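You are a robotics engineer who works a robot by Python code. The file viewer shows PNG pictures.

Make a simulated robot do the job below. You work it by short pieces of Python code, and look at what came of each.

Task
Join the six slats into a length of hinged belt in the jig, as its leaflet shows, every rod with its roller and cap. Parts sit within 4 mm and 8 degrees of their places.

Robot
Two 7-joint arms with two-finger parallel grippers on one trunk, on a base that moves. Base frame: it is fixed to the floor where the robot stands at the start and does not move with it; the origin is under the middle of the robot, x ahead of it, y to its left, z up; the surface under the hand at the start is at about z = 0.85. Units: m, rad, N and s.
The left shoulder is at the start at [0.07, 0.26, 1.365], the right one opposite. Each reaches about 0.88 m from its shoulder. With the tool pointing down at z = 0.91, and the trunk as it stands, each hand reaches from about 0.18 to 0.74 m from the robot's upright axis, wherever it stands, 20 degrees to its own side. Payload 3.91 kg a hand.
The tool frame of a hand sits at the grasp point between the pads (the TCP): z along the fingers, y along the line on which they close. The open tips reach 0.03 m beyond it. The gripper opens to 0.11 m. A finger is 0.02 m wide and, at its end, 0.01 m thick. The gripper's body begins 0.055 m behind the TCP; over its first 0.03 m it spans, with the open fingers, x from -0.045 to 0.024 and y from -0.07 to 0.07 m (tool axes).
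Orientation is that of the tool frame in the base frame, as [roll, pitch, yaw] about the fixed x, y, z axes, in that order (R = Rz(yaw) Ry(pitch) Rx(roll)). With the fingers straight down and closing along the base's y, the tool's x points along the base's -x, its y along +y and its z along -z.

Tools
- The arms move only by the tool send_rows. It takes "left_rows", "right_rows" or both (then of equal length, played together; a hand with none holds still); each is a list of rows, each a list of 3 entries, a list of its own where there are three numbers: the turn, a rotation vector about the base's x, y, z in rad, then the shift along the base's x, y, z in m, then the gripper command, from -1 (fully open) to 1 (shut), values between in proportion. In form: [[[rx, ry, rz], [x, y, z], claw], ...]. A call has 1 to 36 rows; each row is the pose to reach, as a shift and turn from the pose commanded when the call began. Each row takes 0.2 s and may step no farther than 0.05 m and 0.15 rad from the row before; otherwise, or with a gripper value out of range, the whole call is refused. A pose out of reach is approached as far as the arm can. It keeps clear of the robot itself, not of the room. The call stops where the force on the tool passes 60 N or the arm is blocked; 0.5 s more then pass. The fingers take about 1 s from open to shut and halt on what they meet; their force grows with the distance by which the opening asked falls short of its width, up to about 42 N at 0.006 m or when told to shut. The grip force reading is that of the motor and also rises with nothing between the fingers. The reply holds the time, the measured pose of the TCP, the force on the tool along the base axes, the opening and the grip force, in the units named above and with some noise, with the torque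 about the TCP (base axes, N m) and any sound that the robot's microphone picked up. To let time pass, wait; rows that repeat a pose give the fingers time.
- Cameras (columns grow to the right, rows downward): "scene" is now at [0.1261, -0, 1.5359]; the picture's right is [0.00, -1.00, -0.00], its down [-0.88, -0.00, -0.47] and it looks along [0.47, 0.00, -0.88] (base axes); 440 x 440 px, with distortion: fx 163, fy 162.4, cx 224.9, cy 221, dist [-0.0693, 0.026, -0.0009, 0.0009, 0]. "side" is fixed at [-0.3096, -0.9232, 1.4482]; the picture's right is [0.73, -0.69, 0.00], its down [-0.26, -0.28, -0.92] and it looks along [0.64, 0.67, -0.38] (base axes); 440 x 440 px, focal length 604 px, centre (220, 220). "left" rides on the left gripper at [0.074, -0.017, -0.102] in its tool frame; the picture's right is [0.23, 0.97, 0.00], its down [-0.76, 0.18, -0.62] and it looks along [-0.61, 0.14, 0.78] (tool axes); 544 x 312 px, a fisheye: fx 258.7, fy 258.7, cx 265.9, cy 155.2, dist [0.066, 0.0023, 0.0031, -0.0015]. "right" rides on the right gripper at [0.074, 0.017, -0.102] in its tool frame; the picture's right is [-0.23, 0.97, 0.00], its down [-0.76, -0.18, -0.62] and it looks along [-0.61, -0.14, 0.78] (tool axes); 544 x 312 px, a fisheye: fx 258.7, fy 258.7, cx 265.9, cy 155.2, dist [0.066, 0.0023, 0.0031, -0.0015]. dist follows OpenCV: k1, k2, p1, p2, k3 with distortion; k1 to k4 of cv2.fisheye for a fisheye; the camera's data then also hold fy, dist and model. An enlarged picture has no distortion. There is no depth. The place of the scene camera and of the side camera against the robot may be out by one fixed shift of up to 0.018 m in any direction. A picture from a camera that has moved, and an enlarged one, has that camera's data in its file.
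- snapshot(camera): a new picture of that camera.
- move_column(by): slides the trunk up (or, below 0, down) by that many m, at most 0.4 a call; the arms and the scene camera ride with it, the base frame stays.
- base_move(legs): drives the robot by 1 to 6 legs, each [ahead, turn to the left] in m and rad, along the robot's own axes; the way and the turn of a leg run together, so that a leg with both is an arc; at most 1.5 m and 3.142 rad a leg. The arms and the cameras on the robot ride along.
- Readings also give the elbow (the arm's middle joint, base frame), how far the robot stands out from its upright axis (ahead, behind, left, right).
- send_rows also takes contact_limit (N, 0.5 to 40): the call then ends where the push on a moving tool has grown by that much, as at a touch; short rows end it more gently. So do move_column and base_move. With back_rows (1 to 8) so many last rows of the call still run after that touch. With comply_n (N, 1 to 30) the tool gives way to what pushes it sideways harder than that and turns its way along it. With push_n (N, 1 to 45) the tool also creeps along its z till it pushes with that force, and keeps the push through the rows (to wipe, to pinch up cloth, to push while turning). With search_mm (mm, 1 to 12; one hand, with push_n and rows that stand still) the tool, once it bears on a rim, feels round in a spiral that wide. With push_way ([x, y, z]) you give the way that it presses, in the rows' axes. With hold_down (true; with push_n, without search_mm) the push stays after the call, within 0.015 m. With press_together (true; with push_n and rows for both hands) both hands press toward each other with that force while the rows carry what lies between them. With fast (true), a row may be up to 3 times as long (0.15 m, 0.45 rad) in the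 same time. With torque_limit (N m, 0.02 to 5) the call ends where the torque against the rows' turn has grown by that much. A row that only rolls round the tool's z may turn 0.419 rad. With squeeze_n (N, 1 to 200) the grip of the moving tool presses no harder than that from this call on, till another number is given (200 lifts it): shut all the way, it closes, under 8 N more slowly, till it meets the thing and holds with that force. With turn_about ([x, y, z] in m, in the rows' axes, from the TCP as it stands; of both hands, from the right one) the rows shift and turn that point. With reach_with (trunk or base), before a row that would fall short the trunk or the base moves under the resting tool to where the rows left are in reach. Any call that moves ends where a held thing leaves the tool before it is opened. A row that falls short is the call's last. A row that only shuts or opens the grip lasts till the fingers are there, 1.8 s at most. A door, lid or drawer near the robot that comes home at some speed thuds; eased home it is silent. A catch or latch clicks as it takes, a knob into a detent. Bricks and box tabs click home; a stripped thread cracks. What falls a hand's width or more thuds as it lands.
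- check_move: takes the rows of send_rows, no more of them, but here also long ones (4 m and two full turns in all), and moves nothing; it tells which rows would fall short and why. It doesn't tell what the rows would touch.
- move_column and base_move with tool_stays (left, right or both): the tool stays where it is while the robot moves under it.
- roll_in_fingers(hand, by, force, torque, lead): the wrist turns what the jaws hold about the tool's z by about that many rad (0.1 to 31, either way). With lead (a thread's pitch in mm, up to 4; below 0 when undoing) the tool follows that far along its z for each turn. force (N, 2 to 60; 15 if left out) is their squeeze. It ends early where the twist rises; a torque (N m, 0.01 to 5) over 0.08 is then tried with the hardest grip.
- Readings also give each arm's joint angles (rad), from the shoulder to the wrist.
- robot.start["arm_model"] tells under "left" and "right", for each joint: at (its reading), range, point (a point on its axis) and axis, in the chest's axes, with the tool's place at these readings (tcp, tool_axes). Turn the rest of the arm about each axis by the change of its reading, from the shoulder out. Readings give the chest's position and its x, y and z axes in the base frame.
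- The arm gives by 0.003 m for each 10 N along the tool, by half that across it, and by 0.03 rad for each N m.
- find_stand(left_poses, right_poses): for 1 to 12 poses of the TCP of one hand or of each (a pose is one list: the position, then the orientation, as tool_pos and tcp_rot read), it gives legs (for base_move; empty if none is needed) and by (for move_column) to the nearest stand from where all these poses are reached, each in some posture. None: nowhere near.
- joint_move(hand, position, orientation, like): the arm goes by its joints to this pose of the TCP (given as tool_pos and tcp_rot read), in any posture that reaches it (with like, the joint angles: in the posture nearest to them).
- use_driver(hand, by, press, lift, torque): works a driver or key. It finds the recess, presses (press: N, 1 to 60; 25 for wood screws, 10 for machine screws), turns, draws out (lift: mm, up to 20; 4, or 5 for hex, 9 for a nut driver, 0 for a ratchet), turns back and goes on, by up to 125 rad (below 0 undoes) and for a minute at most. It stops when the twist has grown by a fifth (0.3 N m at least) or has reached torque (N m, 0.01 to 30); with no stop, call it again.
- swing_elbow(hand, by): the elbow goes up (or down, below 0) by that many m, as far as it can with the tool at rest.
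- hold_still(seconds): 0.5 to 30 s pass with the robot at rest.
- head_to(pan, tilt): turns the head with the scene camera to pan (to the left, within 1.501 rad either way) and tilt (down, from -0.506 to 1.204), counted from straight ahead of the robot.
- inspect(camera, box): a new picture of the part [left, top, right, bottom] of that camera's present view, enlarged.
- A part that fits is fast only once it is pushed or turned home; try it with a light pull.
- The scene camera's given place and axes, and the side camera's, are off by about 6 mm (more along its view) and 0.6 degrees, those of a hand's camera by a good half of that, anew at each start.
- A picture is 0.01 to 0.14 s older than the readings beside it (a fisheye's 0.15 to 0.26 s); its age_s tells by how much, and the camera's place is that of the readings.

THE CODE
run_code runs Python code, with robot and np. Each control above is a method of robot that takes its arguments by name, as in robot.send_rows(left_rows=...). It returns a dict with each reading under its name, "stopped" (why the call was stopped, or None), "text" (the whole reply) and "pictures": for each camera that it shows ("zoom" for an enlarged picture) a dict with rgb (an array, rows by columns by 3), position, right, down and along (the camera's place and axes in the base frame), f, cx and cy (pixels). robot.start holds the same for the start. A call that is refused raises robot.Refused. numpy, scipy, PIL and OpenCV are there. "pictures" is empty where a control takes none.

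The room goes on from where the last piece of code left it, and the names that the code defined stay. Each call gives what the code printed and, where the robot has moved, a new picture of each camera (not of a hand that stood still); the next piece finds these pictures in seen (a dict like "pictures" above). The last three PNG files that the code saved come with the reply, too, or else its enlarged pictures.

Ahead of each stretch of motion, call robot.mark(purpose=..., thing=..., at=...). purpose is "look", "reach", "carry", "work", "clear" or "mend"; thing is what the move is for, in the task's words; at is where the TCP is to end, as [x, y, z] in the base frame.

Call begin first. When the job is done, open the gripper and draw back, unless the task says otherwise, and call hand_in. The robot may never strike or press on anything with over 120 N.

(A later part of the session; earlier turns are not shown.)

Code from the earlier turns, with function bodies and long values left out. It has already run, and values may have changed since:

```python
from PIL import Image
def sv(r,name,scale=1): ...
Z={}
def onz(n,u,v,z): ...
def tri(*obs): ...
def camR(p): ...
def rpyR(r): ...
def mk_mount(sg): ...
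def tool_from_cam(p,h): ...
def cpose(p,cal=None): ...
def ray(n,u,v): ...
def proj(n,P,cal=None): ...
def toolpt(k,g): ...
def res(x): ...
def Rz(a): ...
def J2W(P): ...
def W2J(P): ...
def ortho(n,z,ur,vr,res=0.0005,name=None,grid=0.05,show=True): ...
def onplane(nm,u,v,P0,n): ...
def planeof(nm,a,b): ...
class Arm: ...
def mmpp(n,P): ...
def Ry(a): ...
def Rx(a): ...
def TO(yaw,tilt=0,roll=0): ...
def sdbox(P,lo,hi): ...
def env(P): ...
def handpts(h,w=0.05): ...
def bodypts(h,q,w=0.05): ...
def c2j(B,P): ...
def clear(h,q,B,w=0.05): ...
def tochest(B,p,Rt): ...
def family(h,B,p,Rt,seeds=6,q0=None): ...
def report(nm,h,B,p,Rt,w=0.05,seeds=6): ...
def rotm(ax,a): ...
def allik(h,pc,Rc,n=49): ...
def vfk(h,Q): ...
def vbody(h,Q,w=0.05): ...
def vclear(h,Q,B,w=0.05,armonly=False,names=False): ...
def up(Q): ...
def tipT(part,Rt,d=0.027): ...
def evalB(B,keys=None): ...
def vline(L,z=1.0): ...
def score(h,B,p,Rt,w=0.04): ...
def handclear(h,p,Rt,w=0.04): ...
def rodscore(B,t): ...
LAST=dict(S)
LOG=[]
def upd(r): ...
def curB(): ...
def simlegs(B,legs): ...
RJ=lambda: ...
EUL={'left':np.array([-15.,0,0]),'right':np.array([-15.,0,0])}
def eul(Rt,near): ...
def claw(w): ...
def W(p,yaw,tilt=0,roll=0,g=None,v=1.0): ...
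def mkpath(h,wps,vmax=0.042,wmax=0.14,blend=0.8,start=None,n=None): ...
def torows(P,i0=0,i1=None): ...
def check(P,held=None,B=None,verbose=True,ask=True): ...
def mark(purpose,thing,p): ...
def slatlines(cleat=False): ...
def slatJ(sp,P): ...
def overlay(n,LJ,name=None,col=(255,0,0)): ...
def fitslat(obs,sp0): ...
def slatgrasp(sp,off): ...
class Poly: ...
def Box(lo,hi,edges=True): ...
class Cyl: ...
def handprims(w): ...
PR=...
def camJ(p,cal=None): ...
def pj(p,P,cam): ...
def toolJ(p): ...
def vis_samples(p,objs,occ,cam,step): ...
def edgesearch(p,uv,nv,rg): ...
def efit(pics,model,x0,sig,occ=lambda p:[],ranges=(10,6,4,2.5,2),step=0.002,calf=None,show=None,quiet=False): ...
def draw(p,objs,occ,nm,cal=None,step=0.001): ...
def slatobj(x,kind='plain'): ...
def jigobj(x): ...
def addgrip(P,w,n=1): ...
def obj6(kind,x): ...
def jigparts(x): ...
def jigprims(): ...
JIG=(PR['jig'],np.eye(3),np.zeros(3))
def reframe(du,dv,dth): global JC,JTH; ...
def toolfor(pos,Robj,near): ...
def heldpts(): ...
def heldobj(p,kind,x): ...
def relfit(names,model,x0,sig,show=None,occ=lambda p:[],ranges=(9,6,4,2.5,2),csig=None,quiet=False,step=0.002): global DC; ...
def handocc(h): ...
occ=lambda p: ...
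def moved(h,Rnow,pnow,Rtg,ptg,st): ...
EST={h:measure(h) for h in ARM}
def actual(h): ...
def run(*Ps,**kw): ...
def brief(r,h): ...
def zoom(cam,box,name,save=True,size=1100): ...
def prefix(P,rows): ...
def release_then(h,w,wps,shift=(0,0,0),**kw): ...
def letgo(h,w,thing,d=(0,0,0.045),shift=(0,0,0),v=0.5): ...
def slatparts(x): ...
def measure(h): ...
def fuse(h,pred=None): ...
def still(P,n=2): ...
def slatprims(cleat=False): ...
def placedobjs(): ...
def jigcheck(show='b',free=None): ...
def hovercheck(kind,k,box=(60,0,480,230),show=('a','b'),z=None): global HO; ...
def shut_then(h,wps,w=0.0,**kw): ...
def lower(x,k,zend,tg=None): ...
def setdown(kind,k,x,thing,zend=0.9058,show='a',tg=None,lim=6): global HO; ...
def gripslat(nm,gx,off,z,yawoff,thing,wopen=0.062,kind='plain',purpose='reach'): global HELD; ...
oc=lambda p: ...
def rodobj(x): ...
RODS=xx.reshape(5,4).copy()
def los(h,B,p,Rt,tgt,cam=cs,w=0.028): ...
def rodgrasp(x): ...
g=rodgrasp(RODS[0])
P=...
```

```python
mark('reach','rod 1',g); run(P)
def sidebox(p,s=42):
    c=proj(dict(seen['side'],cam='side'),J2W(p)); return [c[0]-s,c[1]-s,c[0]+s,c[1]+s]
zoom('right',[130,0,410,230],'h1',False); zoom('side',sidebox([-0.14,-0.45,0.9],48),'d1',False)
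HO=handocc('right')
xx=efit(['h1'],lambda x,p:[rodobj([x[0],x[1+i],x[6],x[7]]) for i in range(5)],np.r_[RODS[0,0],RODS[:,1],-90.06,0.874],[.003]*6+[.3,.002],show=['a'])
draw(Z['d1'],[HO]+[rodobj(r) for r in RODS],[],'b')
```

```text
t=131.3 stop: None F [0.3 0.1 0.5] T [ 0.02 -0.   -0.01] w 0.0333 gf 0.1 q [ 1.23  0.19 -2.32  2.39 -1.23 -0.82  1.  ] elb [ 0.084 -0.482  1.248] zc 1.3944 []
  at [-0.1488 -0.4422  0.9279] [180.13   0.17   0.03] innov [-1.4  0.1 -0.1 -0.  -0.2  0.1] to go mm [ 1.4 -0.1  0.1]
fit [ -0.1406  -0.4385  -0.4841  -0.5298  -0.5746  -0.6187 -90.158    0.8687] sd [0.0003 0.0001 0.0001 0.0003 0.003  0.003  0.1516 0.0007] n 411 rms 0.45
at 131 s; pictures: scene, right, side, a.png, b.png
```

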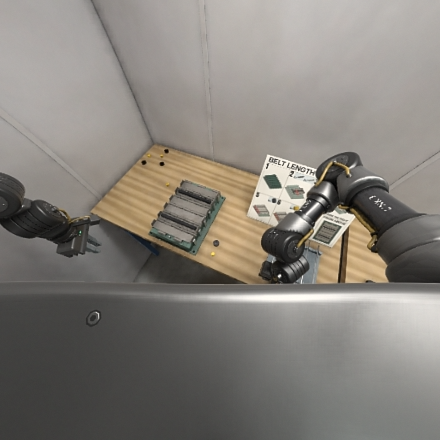

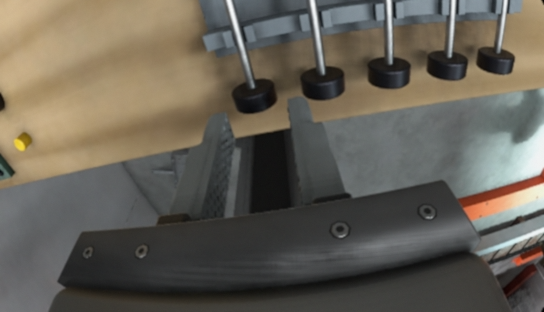

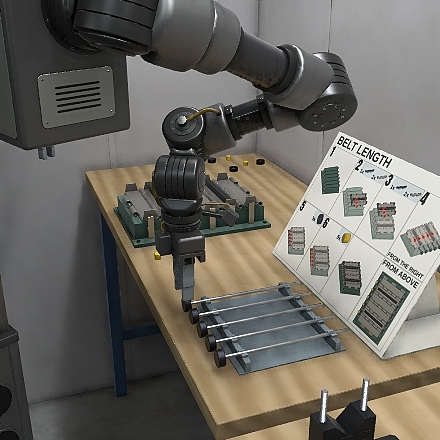

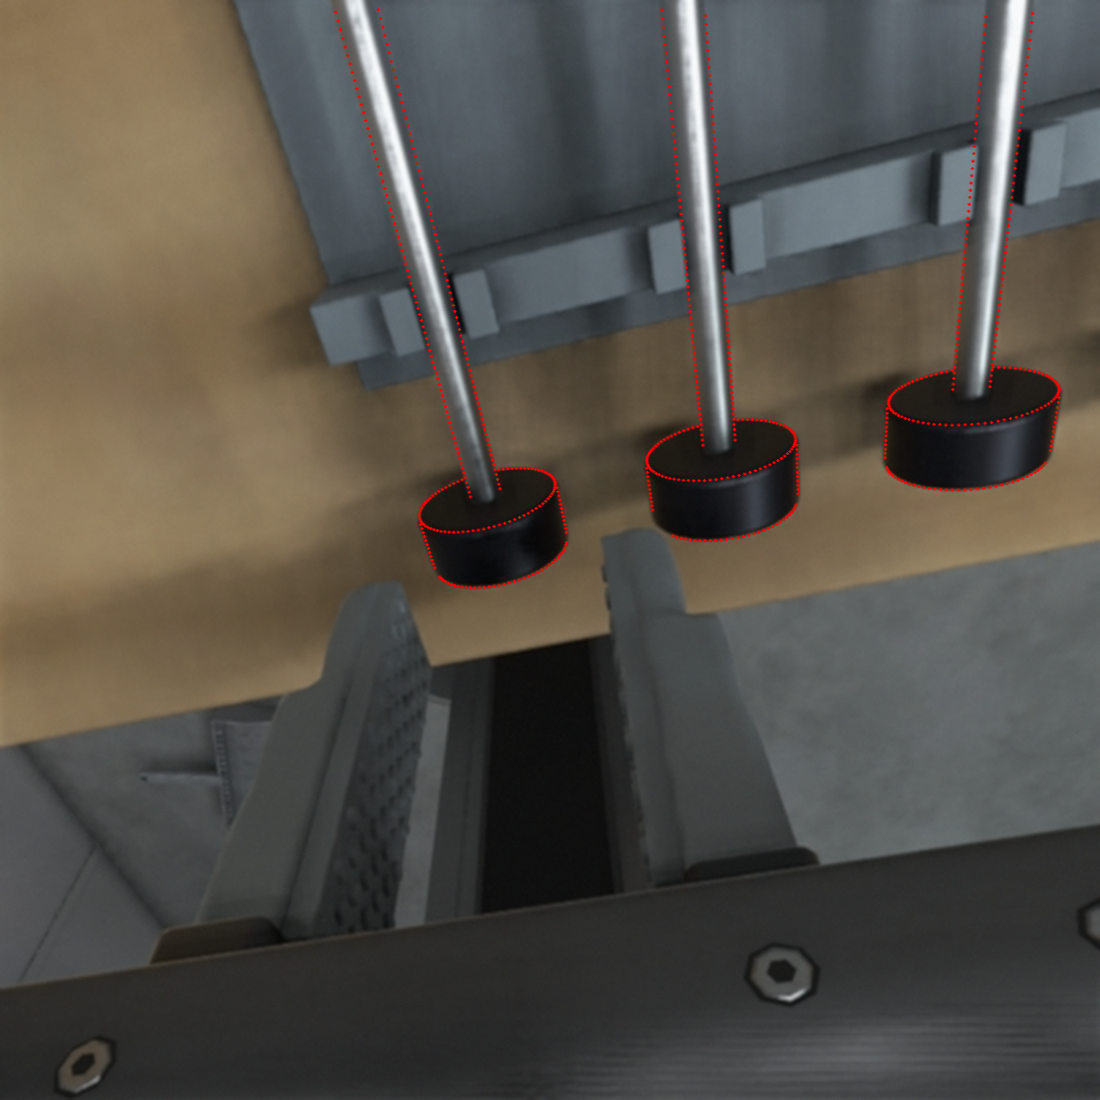

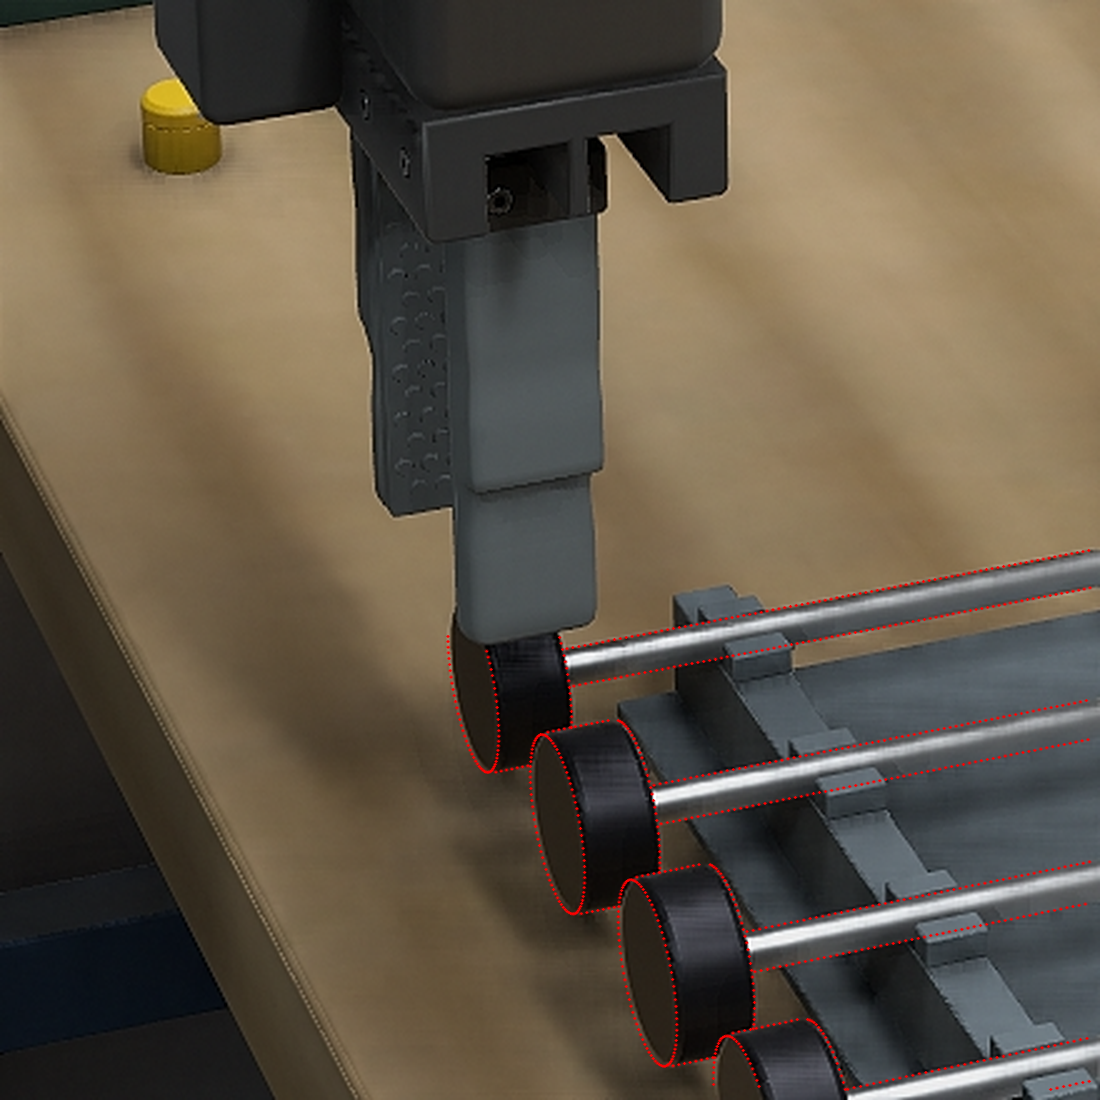

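```python
t,Rt=EST['right']; w=LAST['right_grip_width']
for sg in(1,-1):
    print(sg,[np.round(proj('h1',J2W(t+Rt@np.array([0.010,sg*w/2,z]))),0) for z in(0.03,0.0,-0.04)])
xx=relfit(['h1','d1'],lambda x,p:[rodobj([x[0],x[1]-i*x[2],x[3],x[4]]) for i in range(5)],np.r_[RODS[0,0],RODS[0,1],0.044,-90.06,0.874],[.003,.003,.001,.3,.002],occ=lambda p:[HO] if p['cam']=='side' else [],csig={'side':[.0005]*3+[.0005]*3,'right':[.0005]*3+[.002]*3})
draw(Z['h1'],[(handprims(w),Rt,t)],[],'a')
im=Image.fromarray(Z['h1']['rgb']).resize((1100,1100),Image.LANCZOS)
from PIL import ImageDraw
d=ImageDraw.Draw(im)
for sg in(1,-1):
    for xx_ in(0.01,-0.01):
        pts=[tuple(proj('h1',J2W(t+Rt@np.array([xx_,sg*w/2,z])))) for z in(0.03,-0.05)]; d.line(pts,fill=(255,0,0))
    pts=[tuple(proj('h1',J2W(t+Rt@np.array([a,sg*(w/2+b),0.03])))) for a,b in((-0.01,0),(0.01,0),(0.01,0.01))]; d.line(pts,fill=(0,255,0))
im.crop((250,400,850,1000)).resize((1100,1100),Image.LANCZOS).save('a.png')
```

```text
1 [array([596., 534.]), array([609., 632.]), array([639., 847.])]
-1 [array([404., 574.]), array([379., 676.]), array([325., 895.])]
rel [ -0.1383  -0.4392   0.0447 -91.0811   0.8716] dcam {'right': [-0.1, -0.1, -0.5, 1.4, 0.4, -1.1], 'side': [-0.4, 0.2, -0.1, -0.3, -0.6, -0.1]}
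at 131 s; pictures: a.png
```

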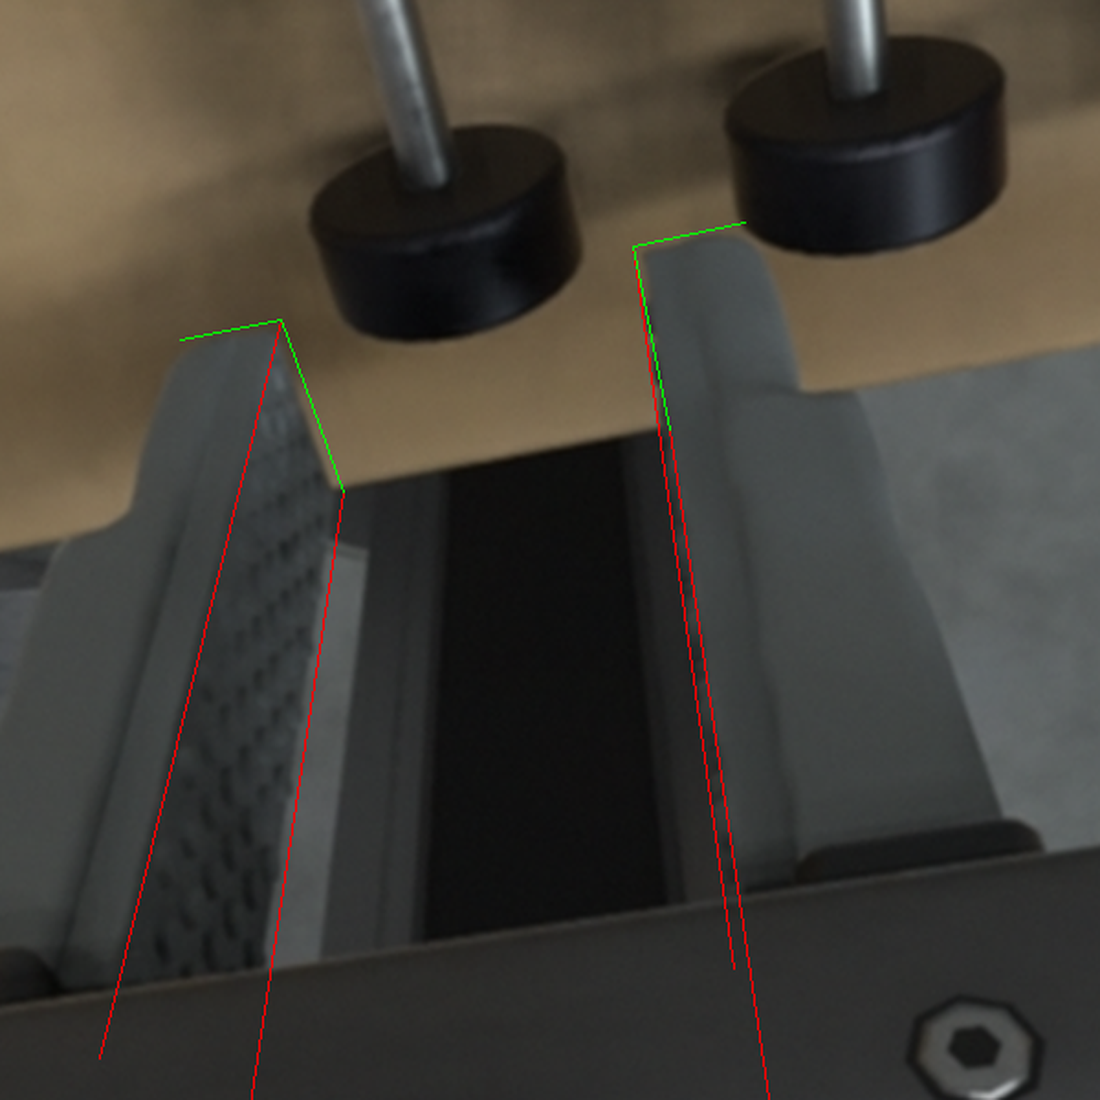

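```python
RODS=np.array([[-0.1383,-0.4392-0.0445*i,-90.06,0.872] for i in range(5)])
g=np.array([-0.1478,-0.4391,0.8942])
P=still(mkpath('right',[W(g+[0,0,0.026],180,v=0.12),W(g,180,v=0.15)],blend=0.3),1); r=run(P,contact_limit=8)
zoom('right',[150,0,380,200],'h1',False); zoom('side',sidebox([-0.14,-0.45,0.89],40),'d1',False)
HO=handocc('right')
xx=efit(['h1'],lambda x,p:[rodobj([x[0],x[1+i],x[3],x[4]]) for i in range(2)],np.r_[RODS[0,0],RODS[:2,1],-90.06,0.872],[.003]*3+[.1,.001],show=['a'])
draw(Z['d1'],[rodobj(r) for r in RODS],[HO],'b')
```

```text
t=133.6 stop: None F [0.  0.2 0.4] T [ 0.02  0.01 -0.02] w 0.0333 gf 0.1 q [ 1.12  0.28 -2.25  2.25 -1.19 -0.84  0.8 ] elb [ 0.078 -0.521  1.215] zc 1.3971 []
  at [-0.1473 -0.4397  0.8942] [179.68   0.     0.15] innov [ 0.5 -0.6  0.  -0.1  0.  -0.3] to go mm [-0.5  0.6  0. ]
fit [ -0.1398  -0.439   -0.4831 -90.0816   0.8712] sd [0.0003 0.0001 0.0002 0.084  0.0006] n 258 rms 0.40
at 134 s; pictures: scene, right, side, a.png, b.png
```

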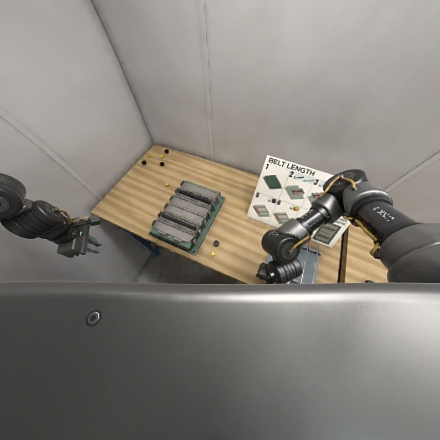

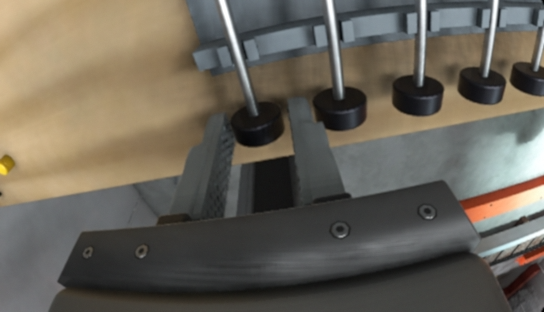

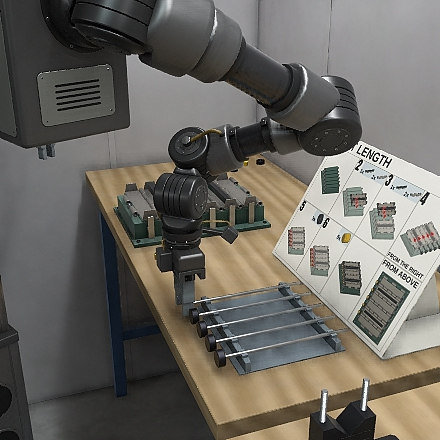

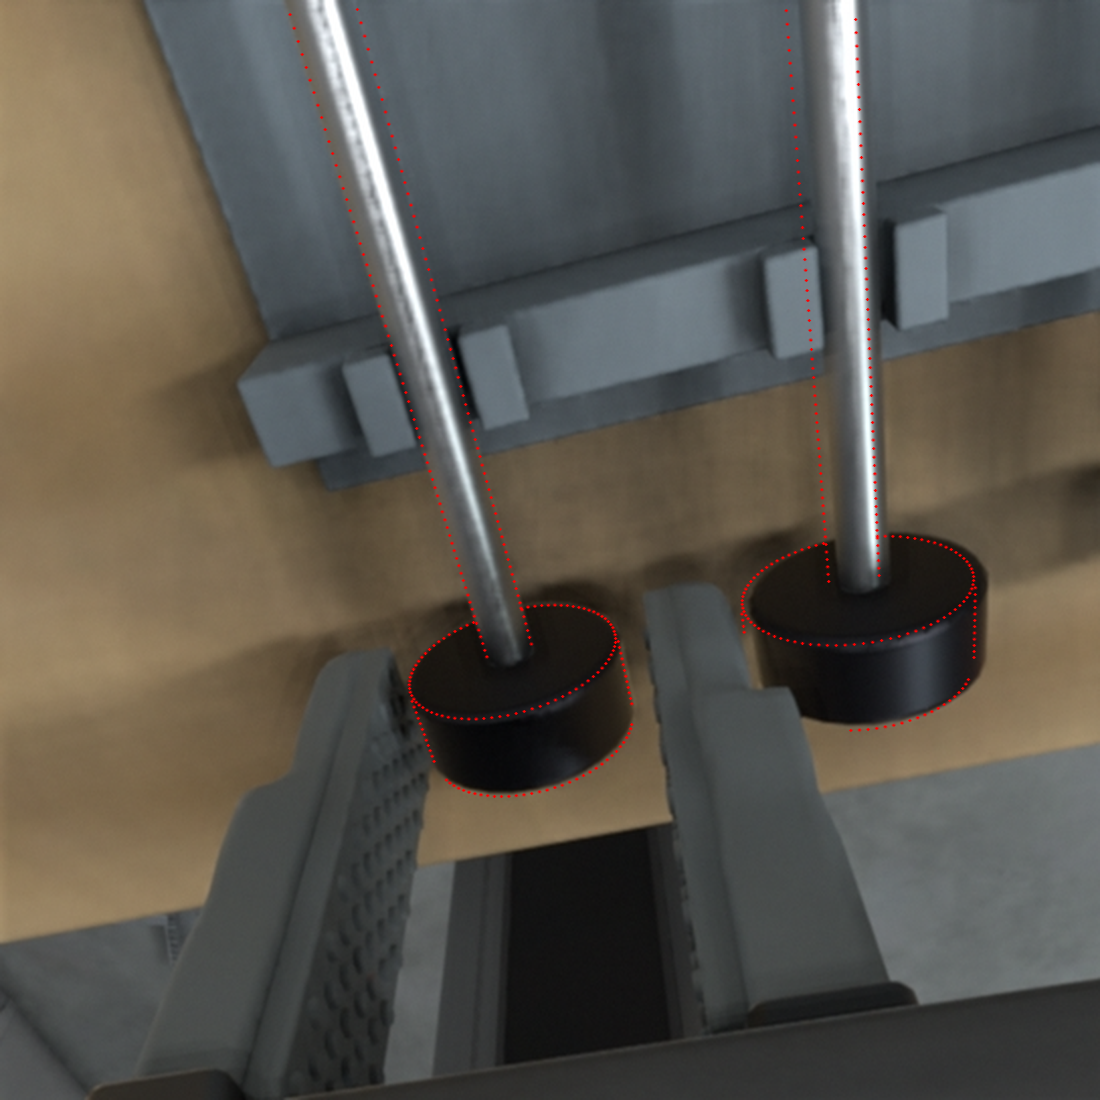

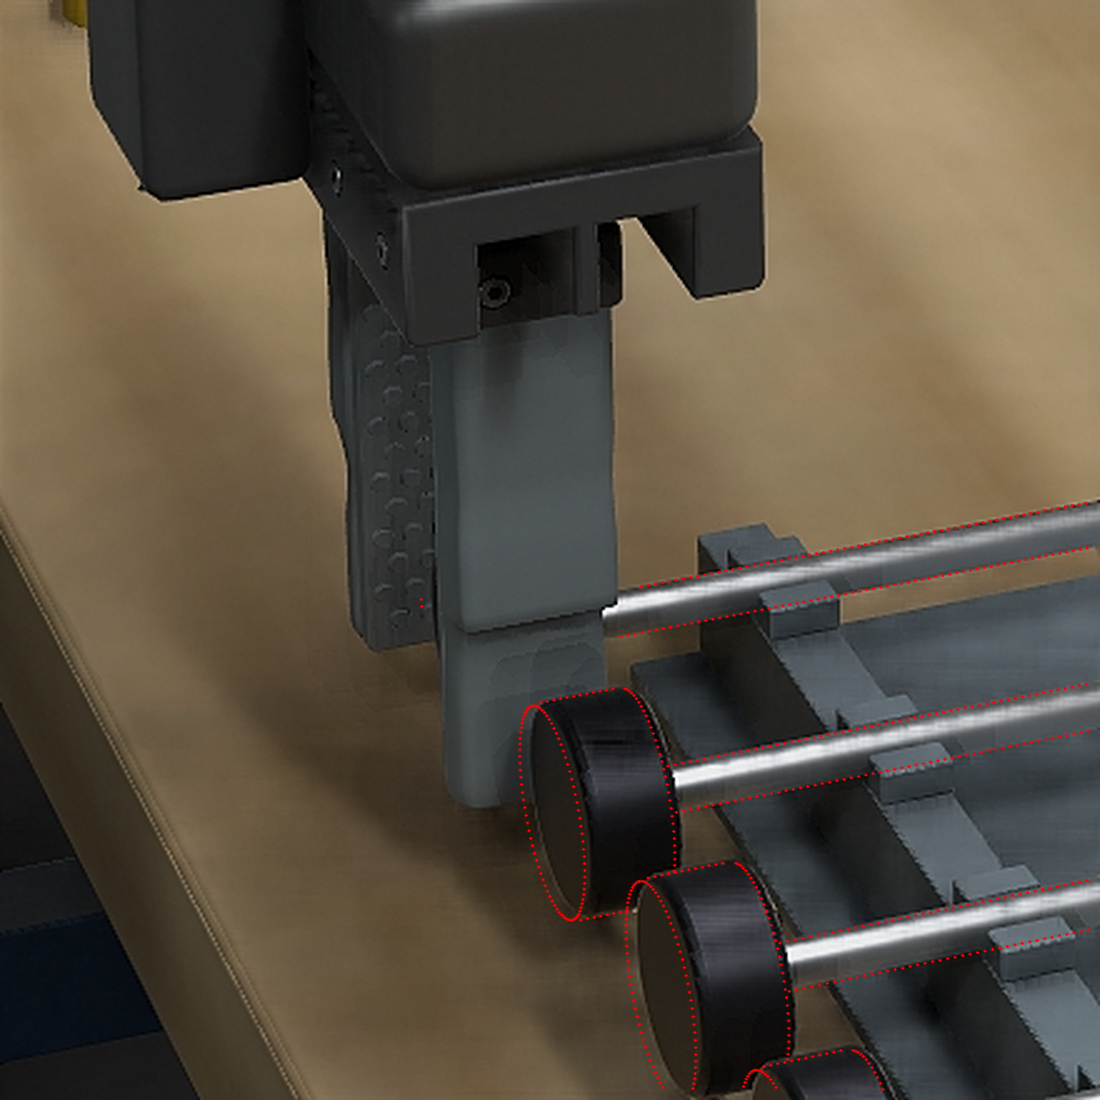

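```python
p0=EST['right'][0].copy(); R0=EST['right'][1]; e0=EUL['right'].copy()
HELD=(R0.T@Rz(np.radians(e0[0]-270)),R0.T@(np.array([-0.1390,p0[1],0.8718])-p0)); print(HELD)
P=still(shut_then('right',[W(p0+[0,0,0.014],*e0,v=0.12),W(p0+[0,0.01,0.026],e0[0]+4,v=0.2)],blend=0.5))
mark('carry','rod 1',[0,-0.3455,0.9285]); r=run(P)
def rodnow():
    t,Rt=EST['right']; return Rt@HELD[0],t+Rt@HELD[1]
Ro,po=rodnow(); HO=handocc('right')
zoom('right',[130,0,410,200],'h1',False); zoom('side',sidebox(po+Ro@[0,0.11,0],80),'d1',False)
draw(Z['h1'],[(PR['rod'],Ro,po)],[],'a'); draw(Z['d1'],[(PR['rod'],Ro,po)],[HO],'b')
```

```text
(array([[-0.    ,  1.    ,  0.    ],
       [ 1.    ,  0.    ,  0.0026],
       [ 0.0026,  0.    , -1.    ]]), array([ 0.0083, -0.0001,  0.0224]))
 t=136.2 stop: None F [-0.3  0.1 -0.4] T [-0.01  0.06  0.02] w 0.0265 gf 42.0 q [ 1.18  0.22 -2.24  2.33 -1.26 -0.78  0.87] elb [ 0.082 -0.491  1.237] zc 1.3965 []
  at [-0.1477 -0.4278  0.9197] [183.8   -0.4   -0.15] innov [-0.4  1.9 -0.5  0.1  0.4  0.1] to go mm [ 0.4 -1.9  0.5]
at 136 s; pictures: scene, right, side, a.png, b.png
```

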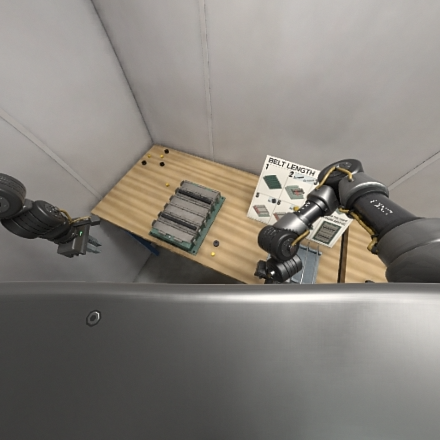

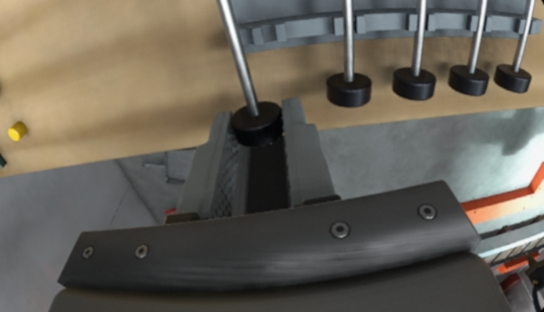

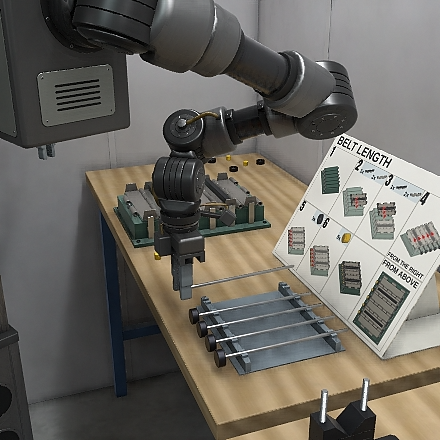

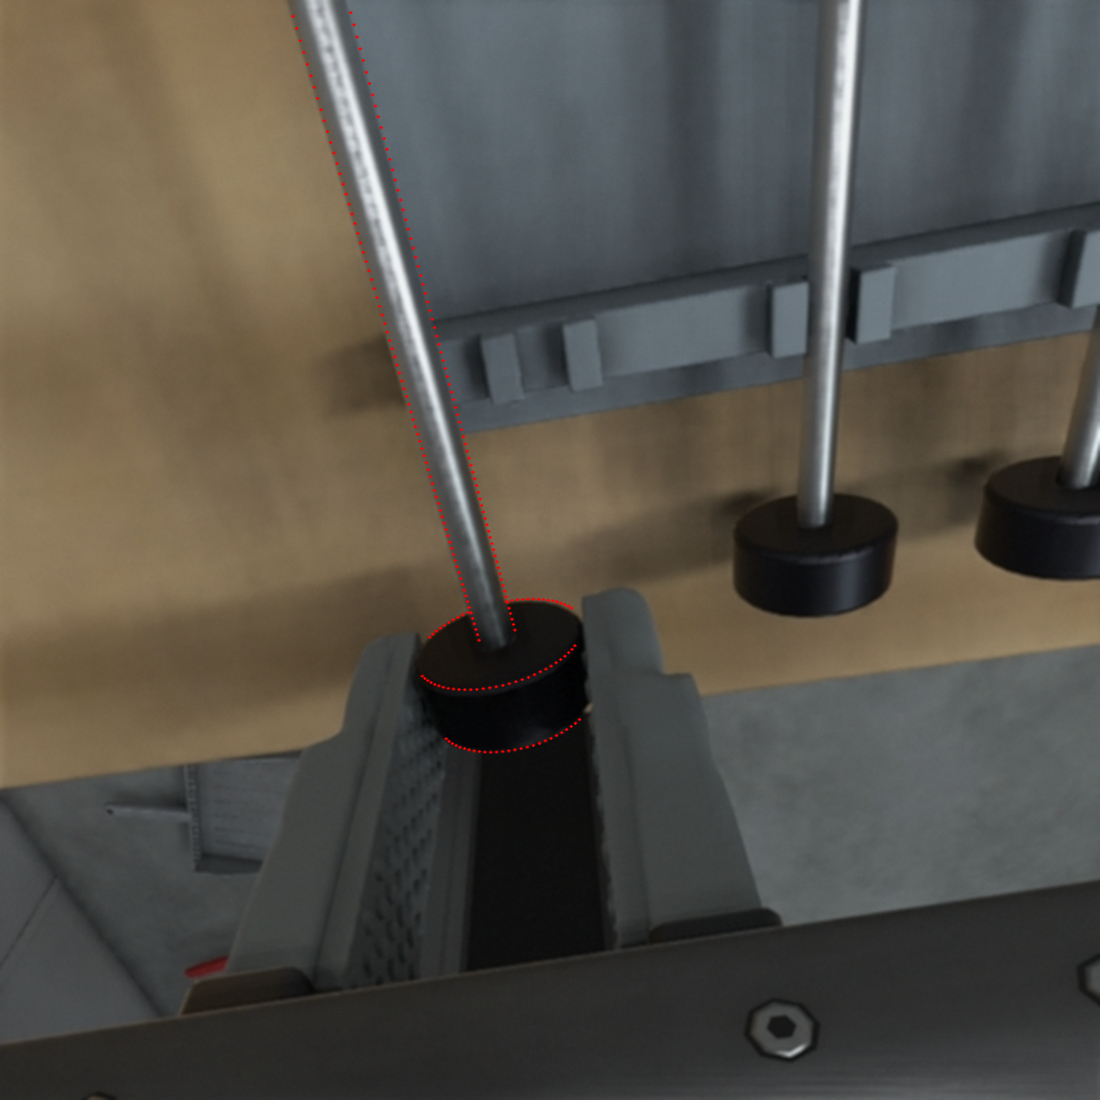

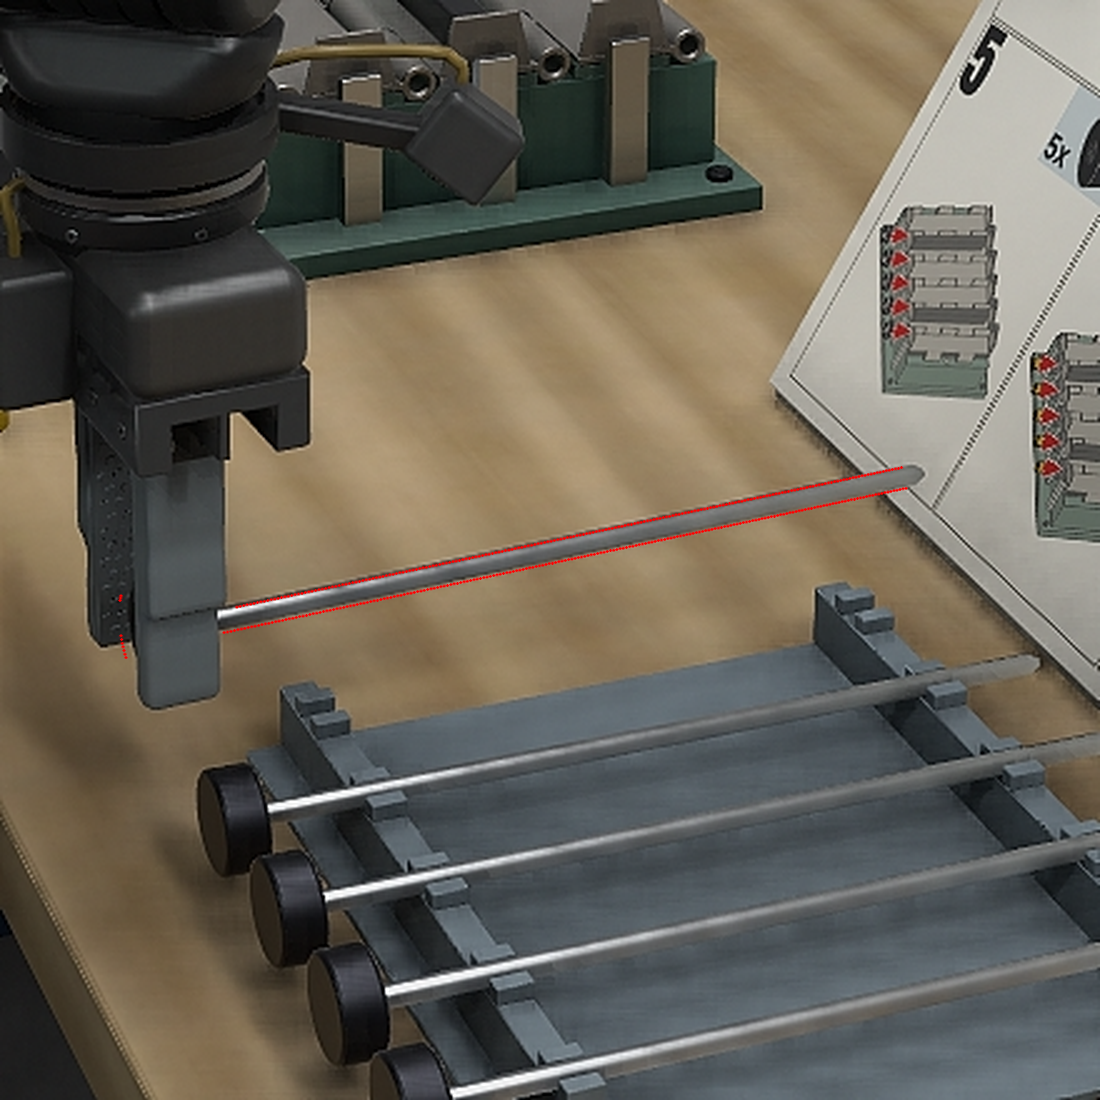

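```python
RL_=0.227; HZ=0.9066
def rodpose(u,vtip,roll=0,z=HZ):
    Ro=Ry(np.radians(roll)); Rt=Ro@HELD[0].T; return np.array([u,vtip-RL_,z])-Rt@HELD[1],eul(Rt,[270,0,0])
def rodpts(): return np.array([[0,y,0] for y in np.linspace(-0.012,RL_,12)])@HELD[0].T+HELD[1]
ph,eh=rodpose(-0.0008,-0.110); print(ph,eh)
P=still(mkpath('right',[W([-0.09,-0.40,0.93],222),W(ph+[-0.006,-0.012,0.002],eh[0]-4,eh[1],eh[2]),W(ph,*eh,v=0.25)],blend=0.7))
check(P,held=rodpts()); print(np.round([y[:3]+TO(*y[3:6])@rodpts()[-1] for y in P['Y']],3))
```

```text
[-0.0008 -0.3453  0.929 ] [270.       0.       0.1485]
right rows 16 nmin (11, 0) arm best/track/worst [('0.066', 'chest', '0'), ('0.066', 'chest', '0'), ('0.066', 'chest', '0')] hand ('0.085', 'table', '0') held ('0.003', 'jig', '13') qend [ 1.22  0.38 -1.85  1.89 -1.28 -0.44 -1.25] j7 -1.25..0.80 | every row is in reach
[[ 0.09  -0.4    0.896]
 [ 0.095 -0.372  0.898]
 [ 0.098 -0.337  0.901]
 [ 0.097 -0.303  0.903]
 [ 0.092 -0.271  0.905]
 [ 0.085 -0.24   0.907]
 [ 0.076 -0.211  0.908]
 [ 0.065 -0.185  0.908]
 [ 0.052 -0.163  0.908]
 [ 0.037 -0.144  0.908]
 [ 0.021 -0.13   0.908]
 [ 0.009 -0.12   0.908]
 [ 0.002 -0.113  0.907]
 [-0.001 -0.11   0.907]
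 [-0.001 -0.11   0.907]
 [-0.001 -0.11   0.907]]
at 136 s; pictures: scene, side
```

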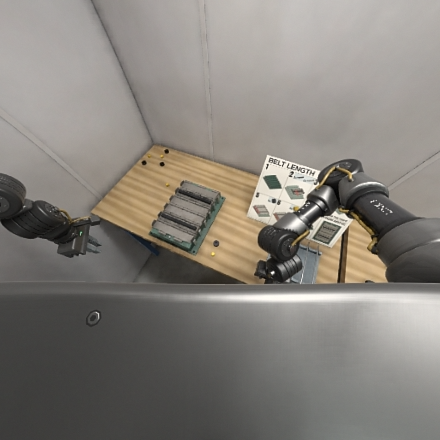

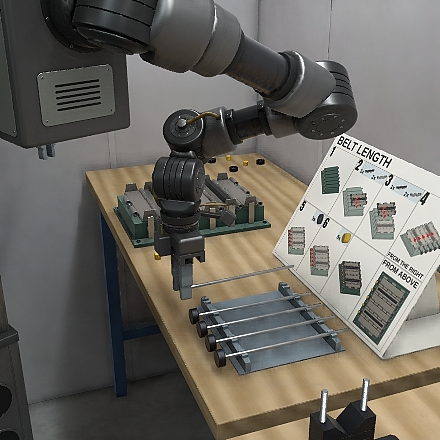

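```python
mark('carry','rod 1',ph); r=run(P)
def scenebox(p,s=18):
    v=(J2W(p)-seen['scene']['position'])@camR(seen['scene']); x_,y_=v[0]/v[2],v[1]/v[2]; r2=x_*x_+y_*y_; k=1-0.0693*r2+0.026*r2*r2
    c=(224.9+163*x_*k,221+162.4*y_*k); return [c[0]-s,c[1]-s,c[0]+s,c[1]+s]
def rodlook(u):
    global HO
    Ro,po=rodnow(); HO=handocc('right'); tip=po+Ro@[0,RL_,0]; print('pred tip',tip,'head',po)
    zoom('side',sidebox([u,-0.115,0.906],24),'d1',False); zoom('scene',scenebox([u,-0.12,0.906],18),'s1',False); zoom('right',[130,0,410,160],'h1',False)
    ro=(PR['rod'],Ro,po)
    draw(Z['d1'],[ro]+placedobjs(),[HO,JIG],'a'); draw(Z['s1'],[ro]+placedobjs(),[JIG],'b'); draw(Z['h1'],[ro],[],'c')
rodlook(0)
```

```text
t=138.3 stop: stopped in row 9 (right hand): the held thing left the tool; the commanded pose is now the measured one F [ 0.   0.2 -0.7] T [ 0.   -0.03 -0.01] w 0.0001 gf 31.2 q [ 1.3   0.33 -2.13  2.18 -1.16 -0.58 -0.26] elb [ 0.104 -0.524  1.28 ] zc 1.3942 []
  at [-0.0727 -0.3905  0.9308] [231.01   0.29   0.21] innov [0. 0. 0. 0. 0. 0.] to go mm [71.9 45.2 -1.8]
pred tip [ 0.0754 -0.2075  0.9096] head [-0.0674 -0.384   0.9084]
at 138 s; pictures: scene, right, side, a.png, b.png, c.png
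```

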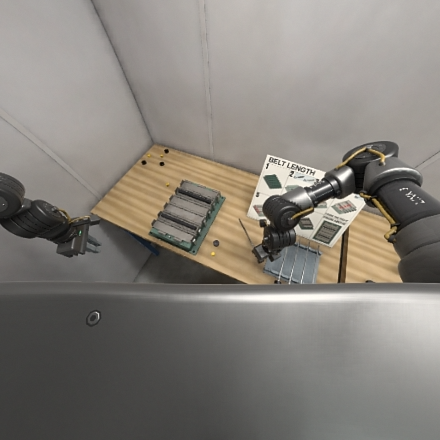

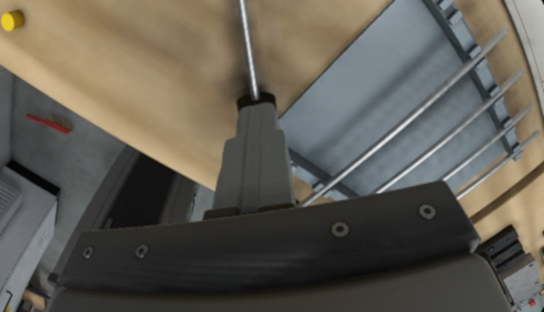

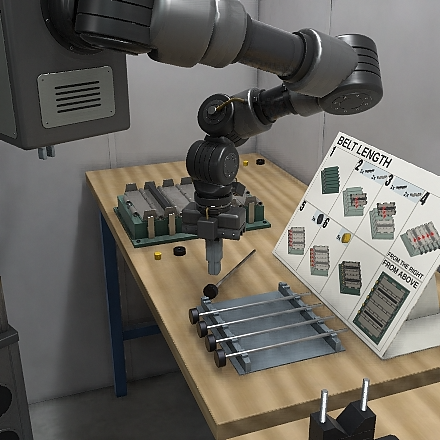

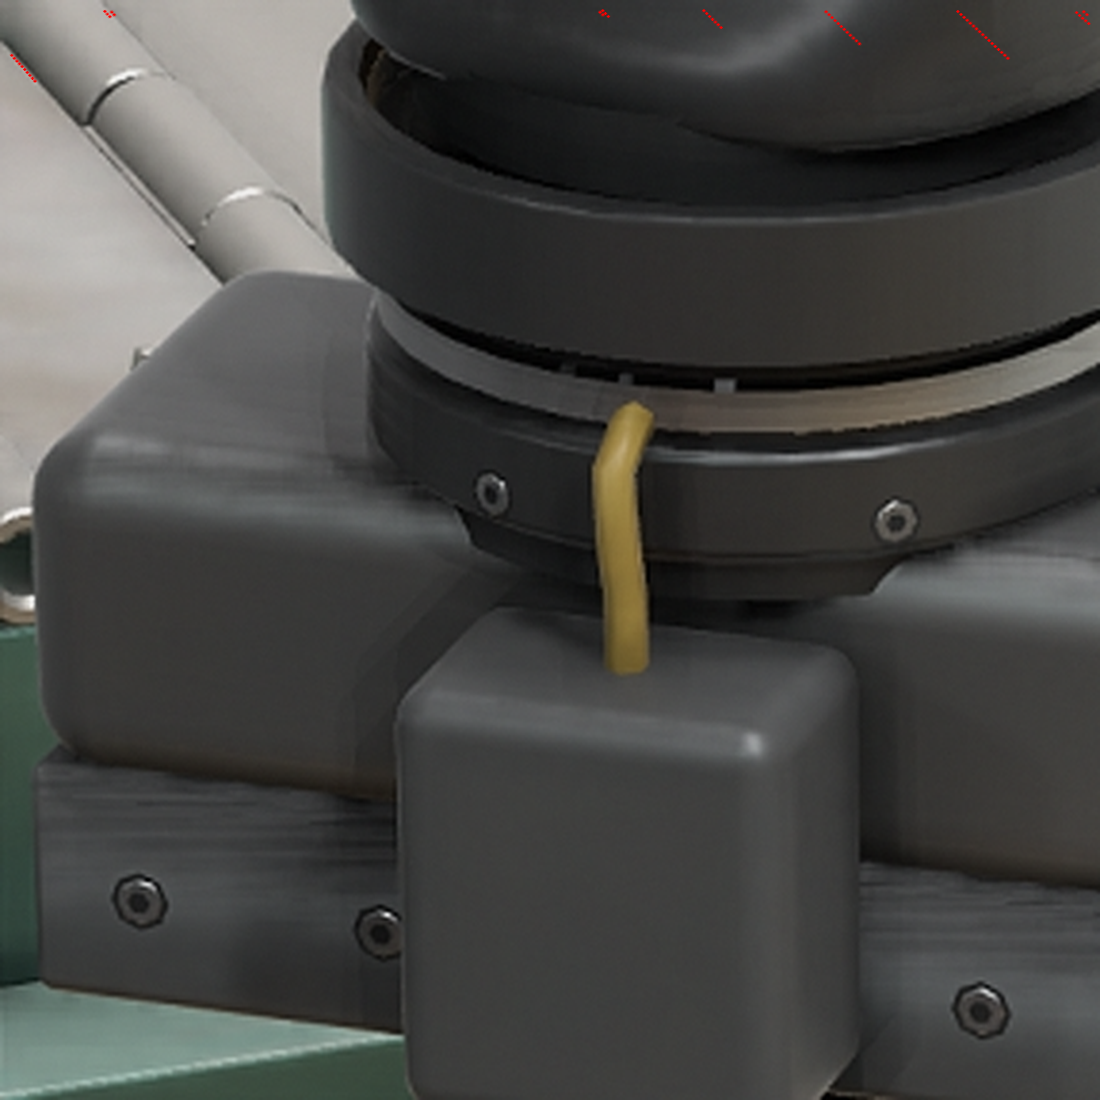

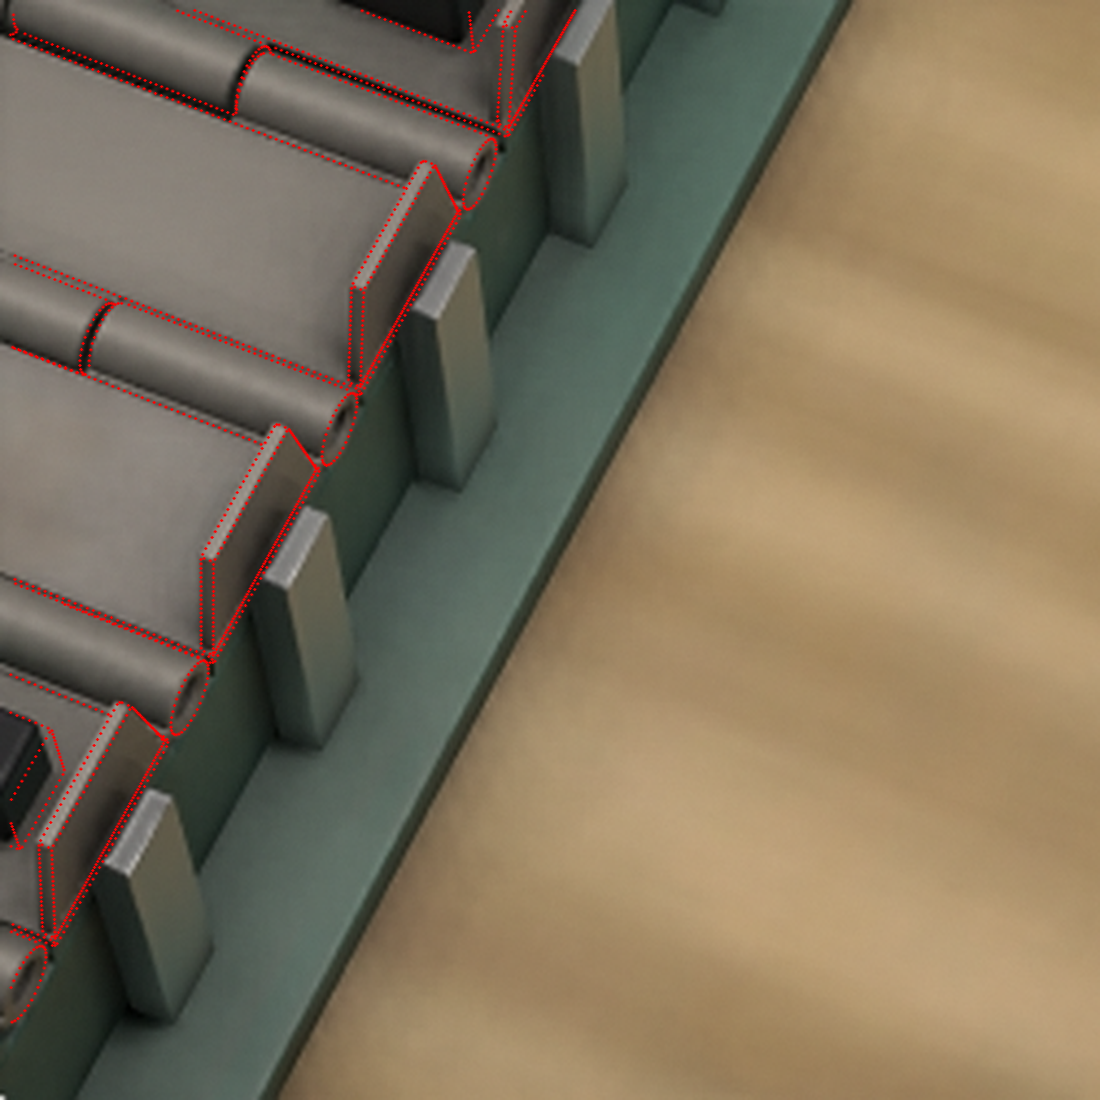

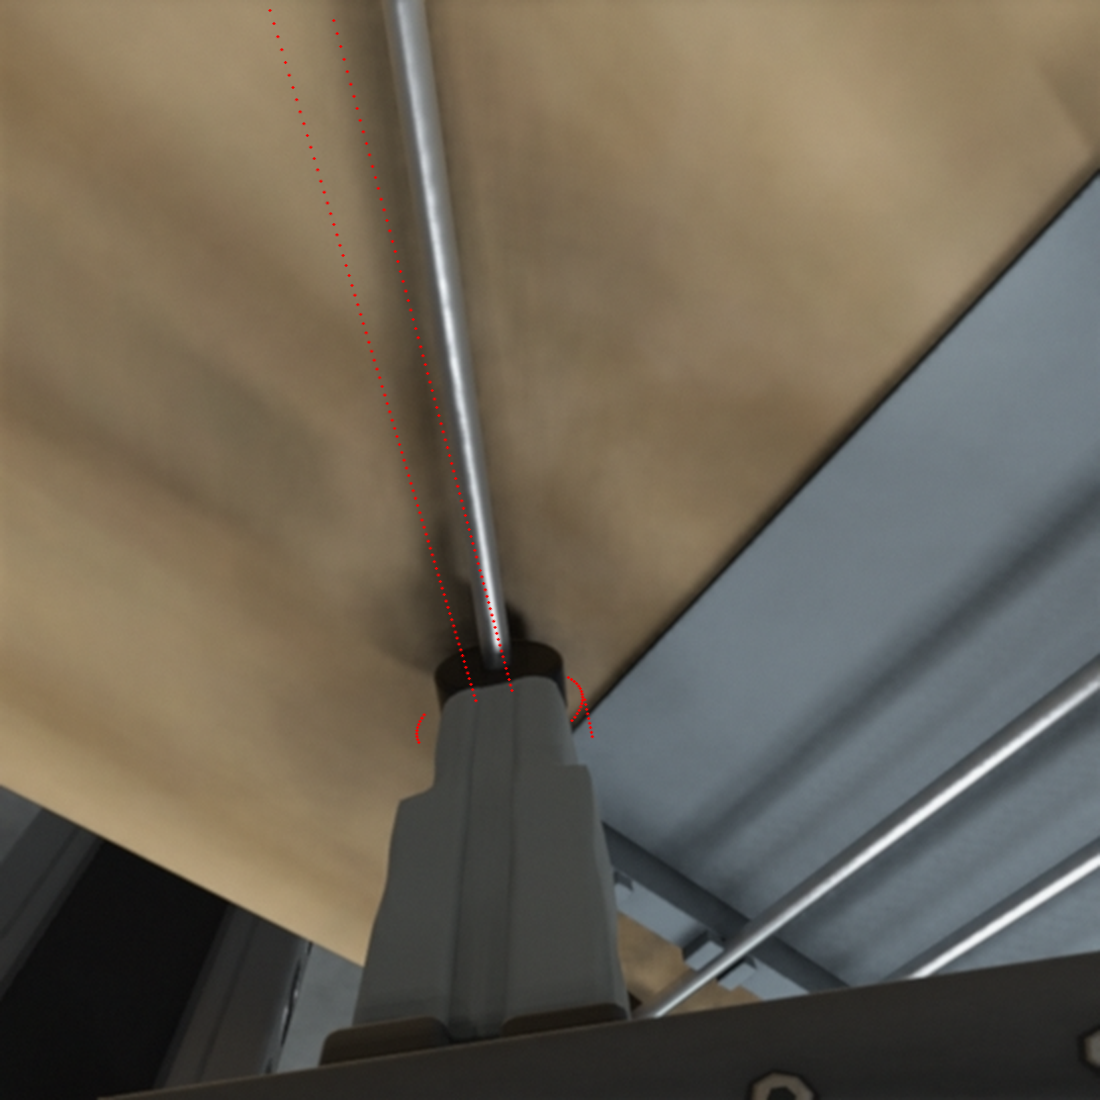

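```python
print(LOG[-1]['text'])
zoom('side',sidebox([0.0,-0.31,0.86],45),'d1',False); zoom('scene',scenebox([0.0,-0.3,0.86],35),'s1',False); zoom('right',[130,0,410,160],'h1',False)
def lying(x): return obj6('rod',[x[0],x[1],x[2],0.8634,0,-2.75])
xx=efit(['h1','d1','s1'],lambda x,p:[lying(x)],[-0.066,-0.383,-43],[.004,.004,3],occ=lambda p:[HO] if p['cam']!='right' else [],ranges=(30,20,12,8,5,3),show=['a','b','c'])
```

```text
clock: 138.3
left_tool_pos: [0.3735, 0.4462, 1.0278]
left_tcp_rot: [3.133, -0.011, -1.308]
left_contact_force: [-0.4, -1.6, 0.4]
left_wrist_torque: [-0.02, 0.01, 0.03]
left_grip_width: 0.0165
left_finger_force: 0.0
left_joint angles: [1.59, 1.372, -2.056, 2.271, -1.194, -0.279, -2.037]
left_elbow: [0.2453, 0.6222, 1.3798]
right_tool_pos: [0.3813, -0.1692, 0.9308]
right_tcp_rot: [3.138, -0.005, 0.491]
right_contact_force: [0.1, 0.2, -0.7]
right_wrist_torque: [-0.01, -0.03, -0.01]
right_grip_width: 0.0001
right_finger_force: 31.2
right_joint angles: [1.299, 0.333, -2.128, 2.178, -1.162, -0.578, -0.262]
right_elbow: [0.4919, -0.3607, 1.2803]
right joints allow a turn about the tool's z of: [3.316, -2.793]
trunk travel left (down, up): [-0.906, 0.034]
robot x, y, heading: [0.0752, -0.0042, -0.0]
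stands out: [0.498, 0.284, 0.7, 0.433]
chest position: [0.073, -0.0043, 1.3942]
chest axes: [[1.0, 0.0018, 0.0004], [-0.0018, 1.0, -0.0002], [-0.0004, 0.0002, 1.0]]
head pan, tilt: [0.002, 1.079]
stopped in row 9 (right hand): the held thing left the tool; the commanded pose is now the measured one
fit [ -0.0766  -0.3918 -45.1995] sd [0.0002 0.0002 0.0436] n 575 rms 0.55
at 138 s; pictures: a.png, b.png, c.png
```

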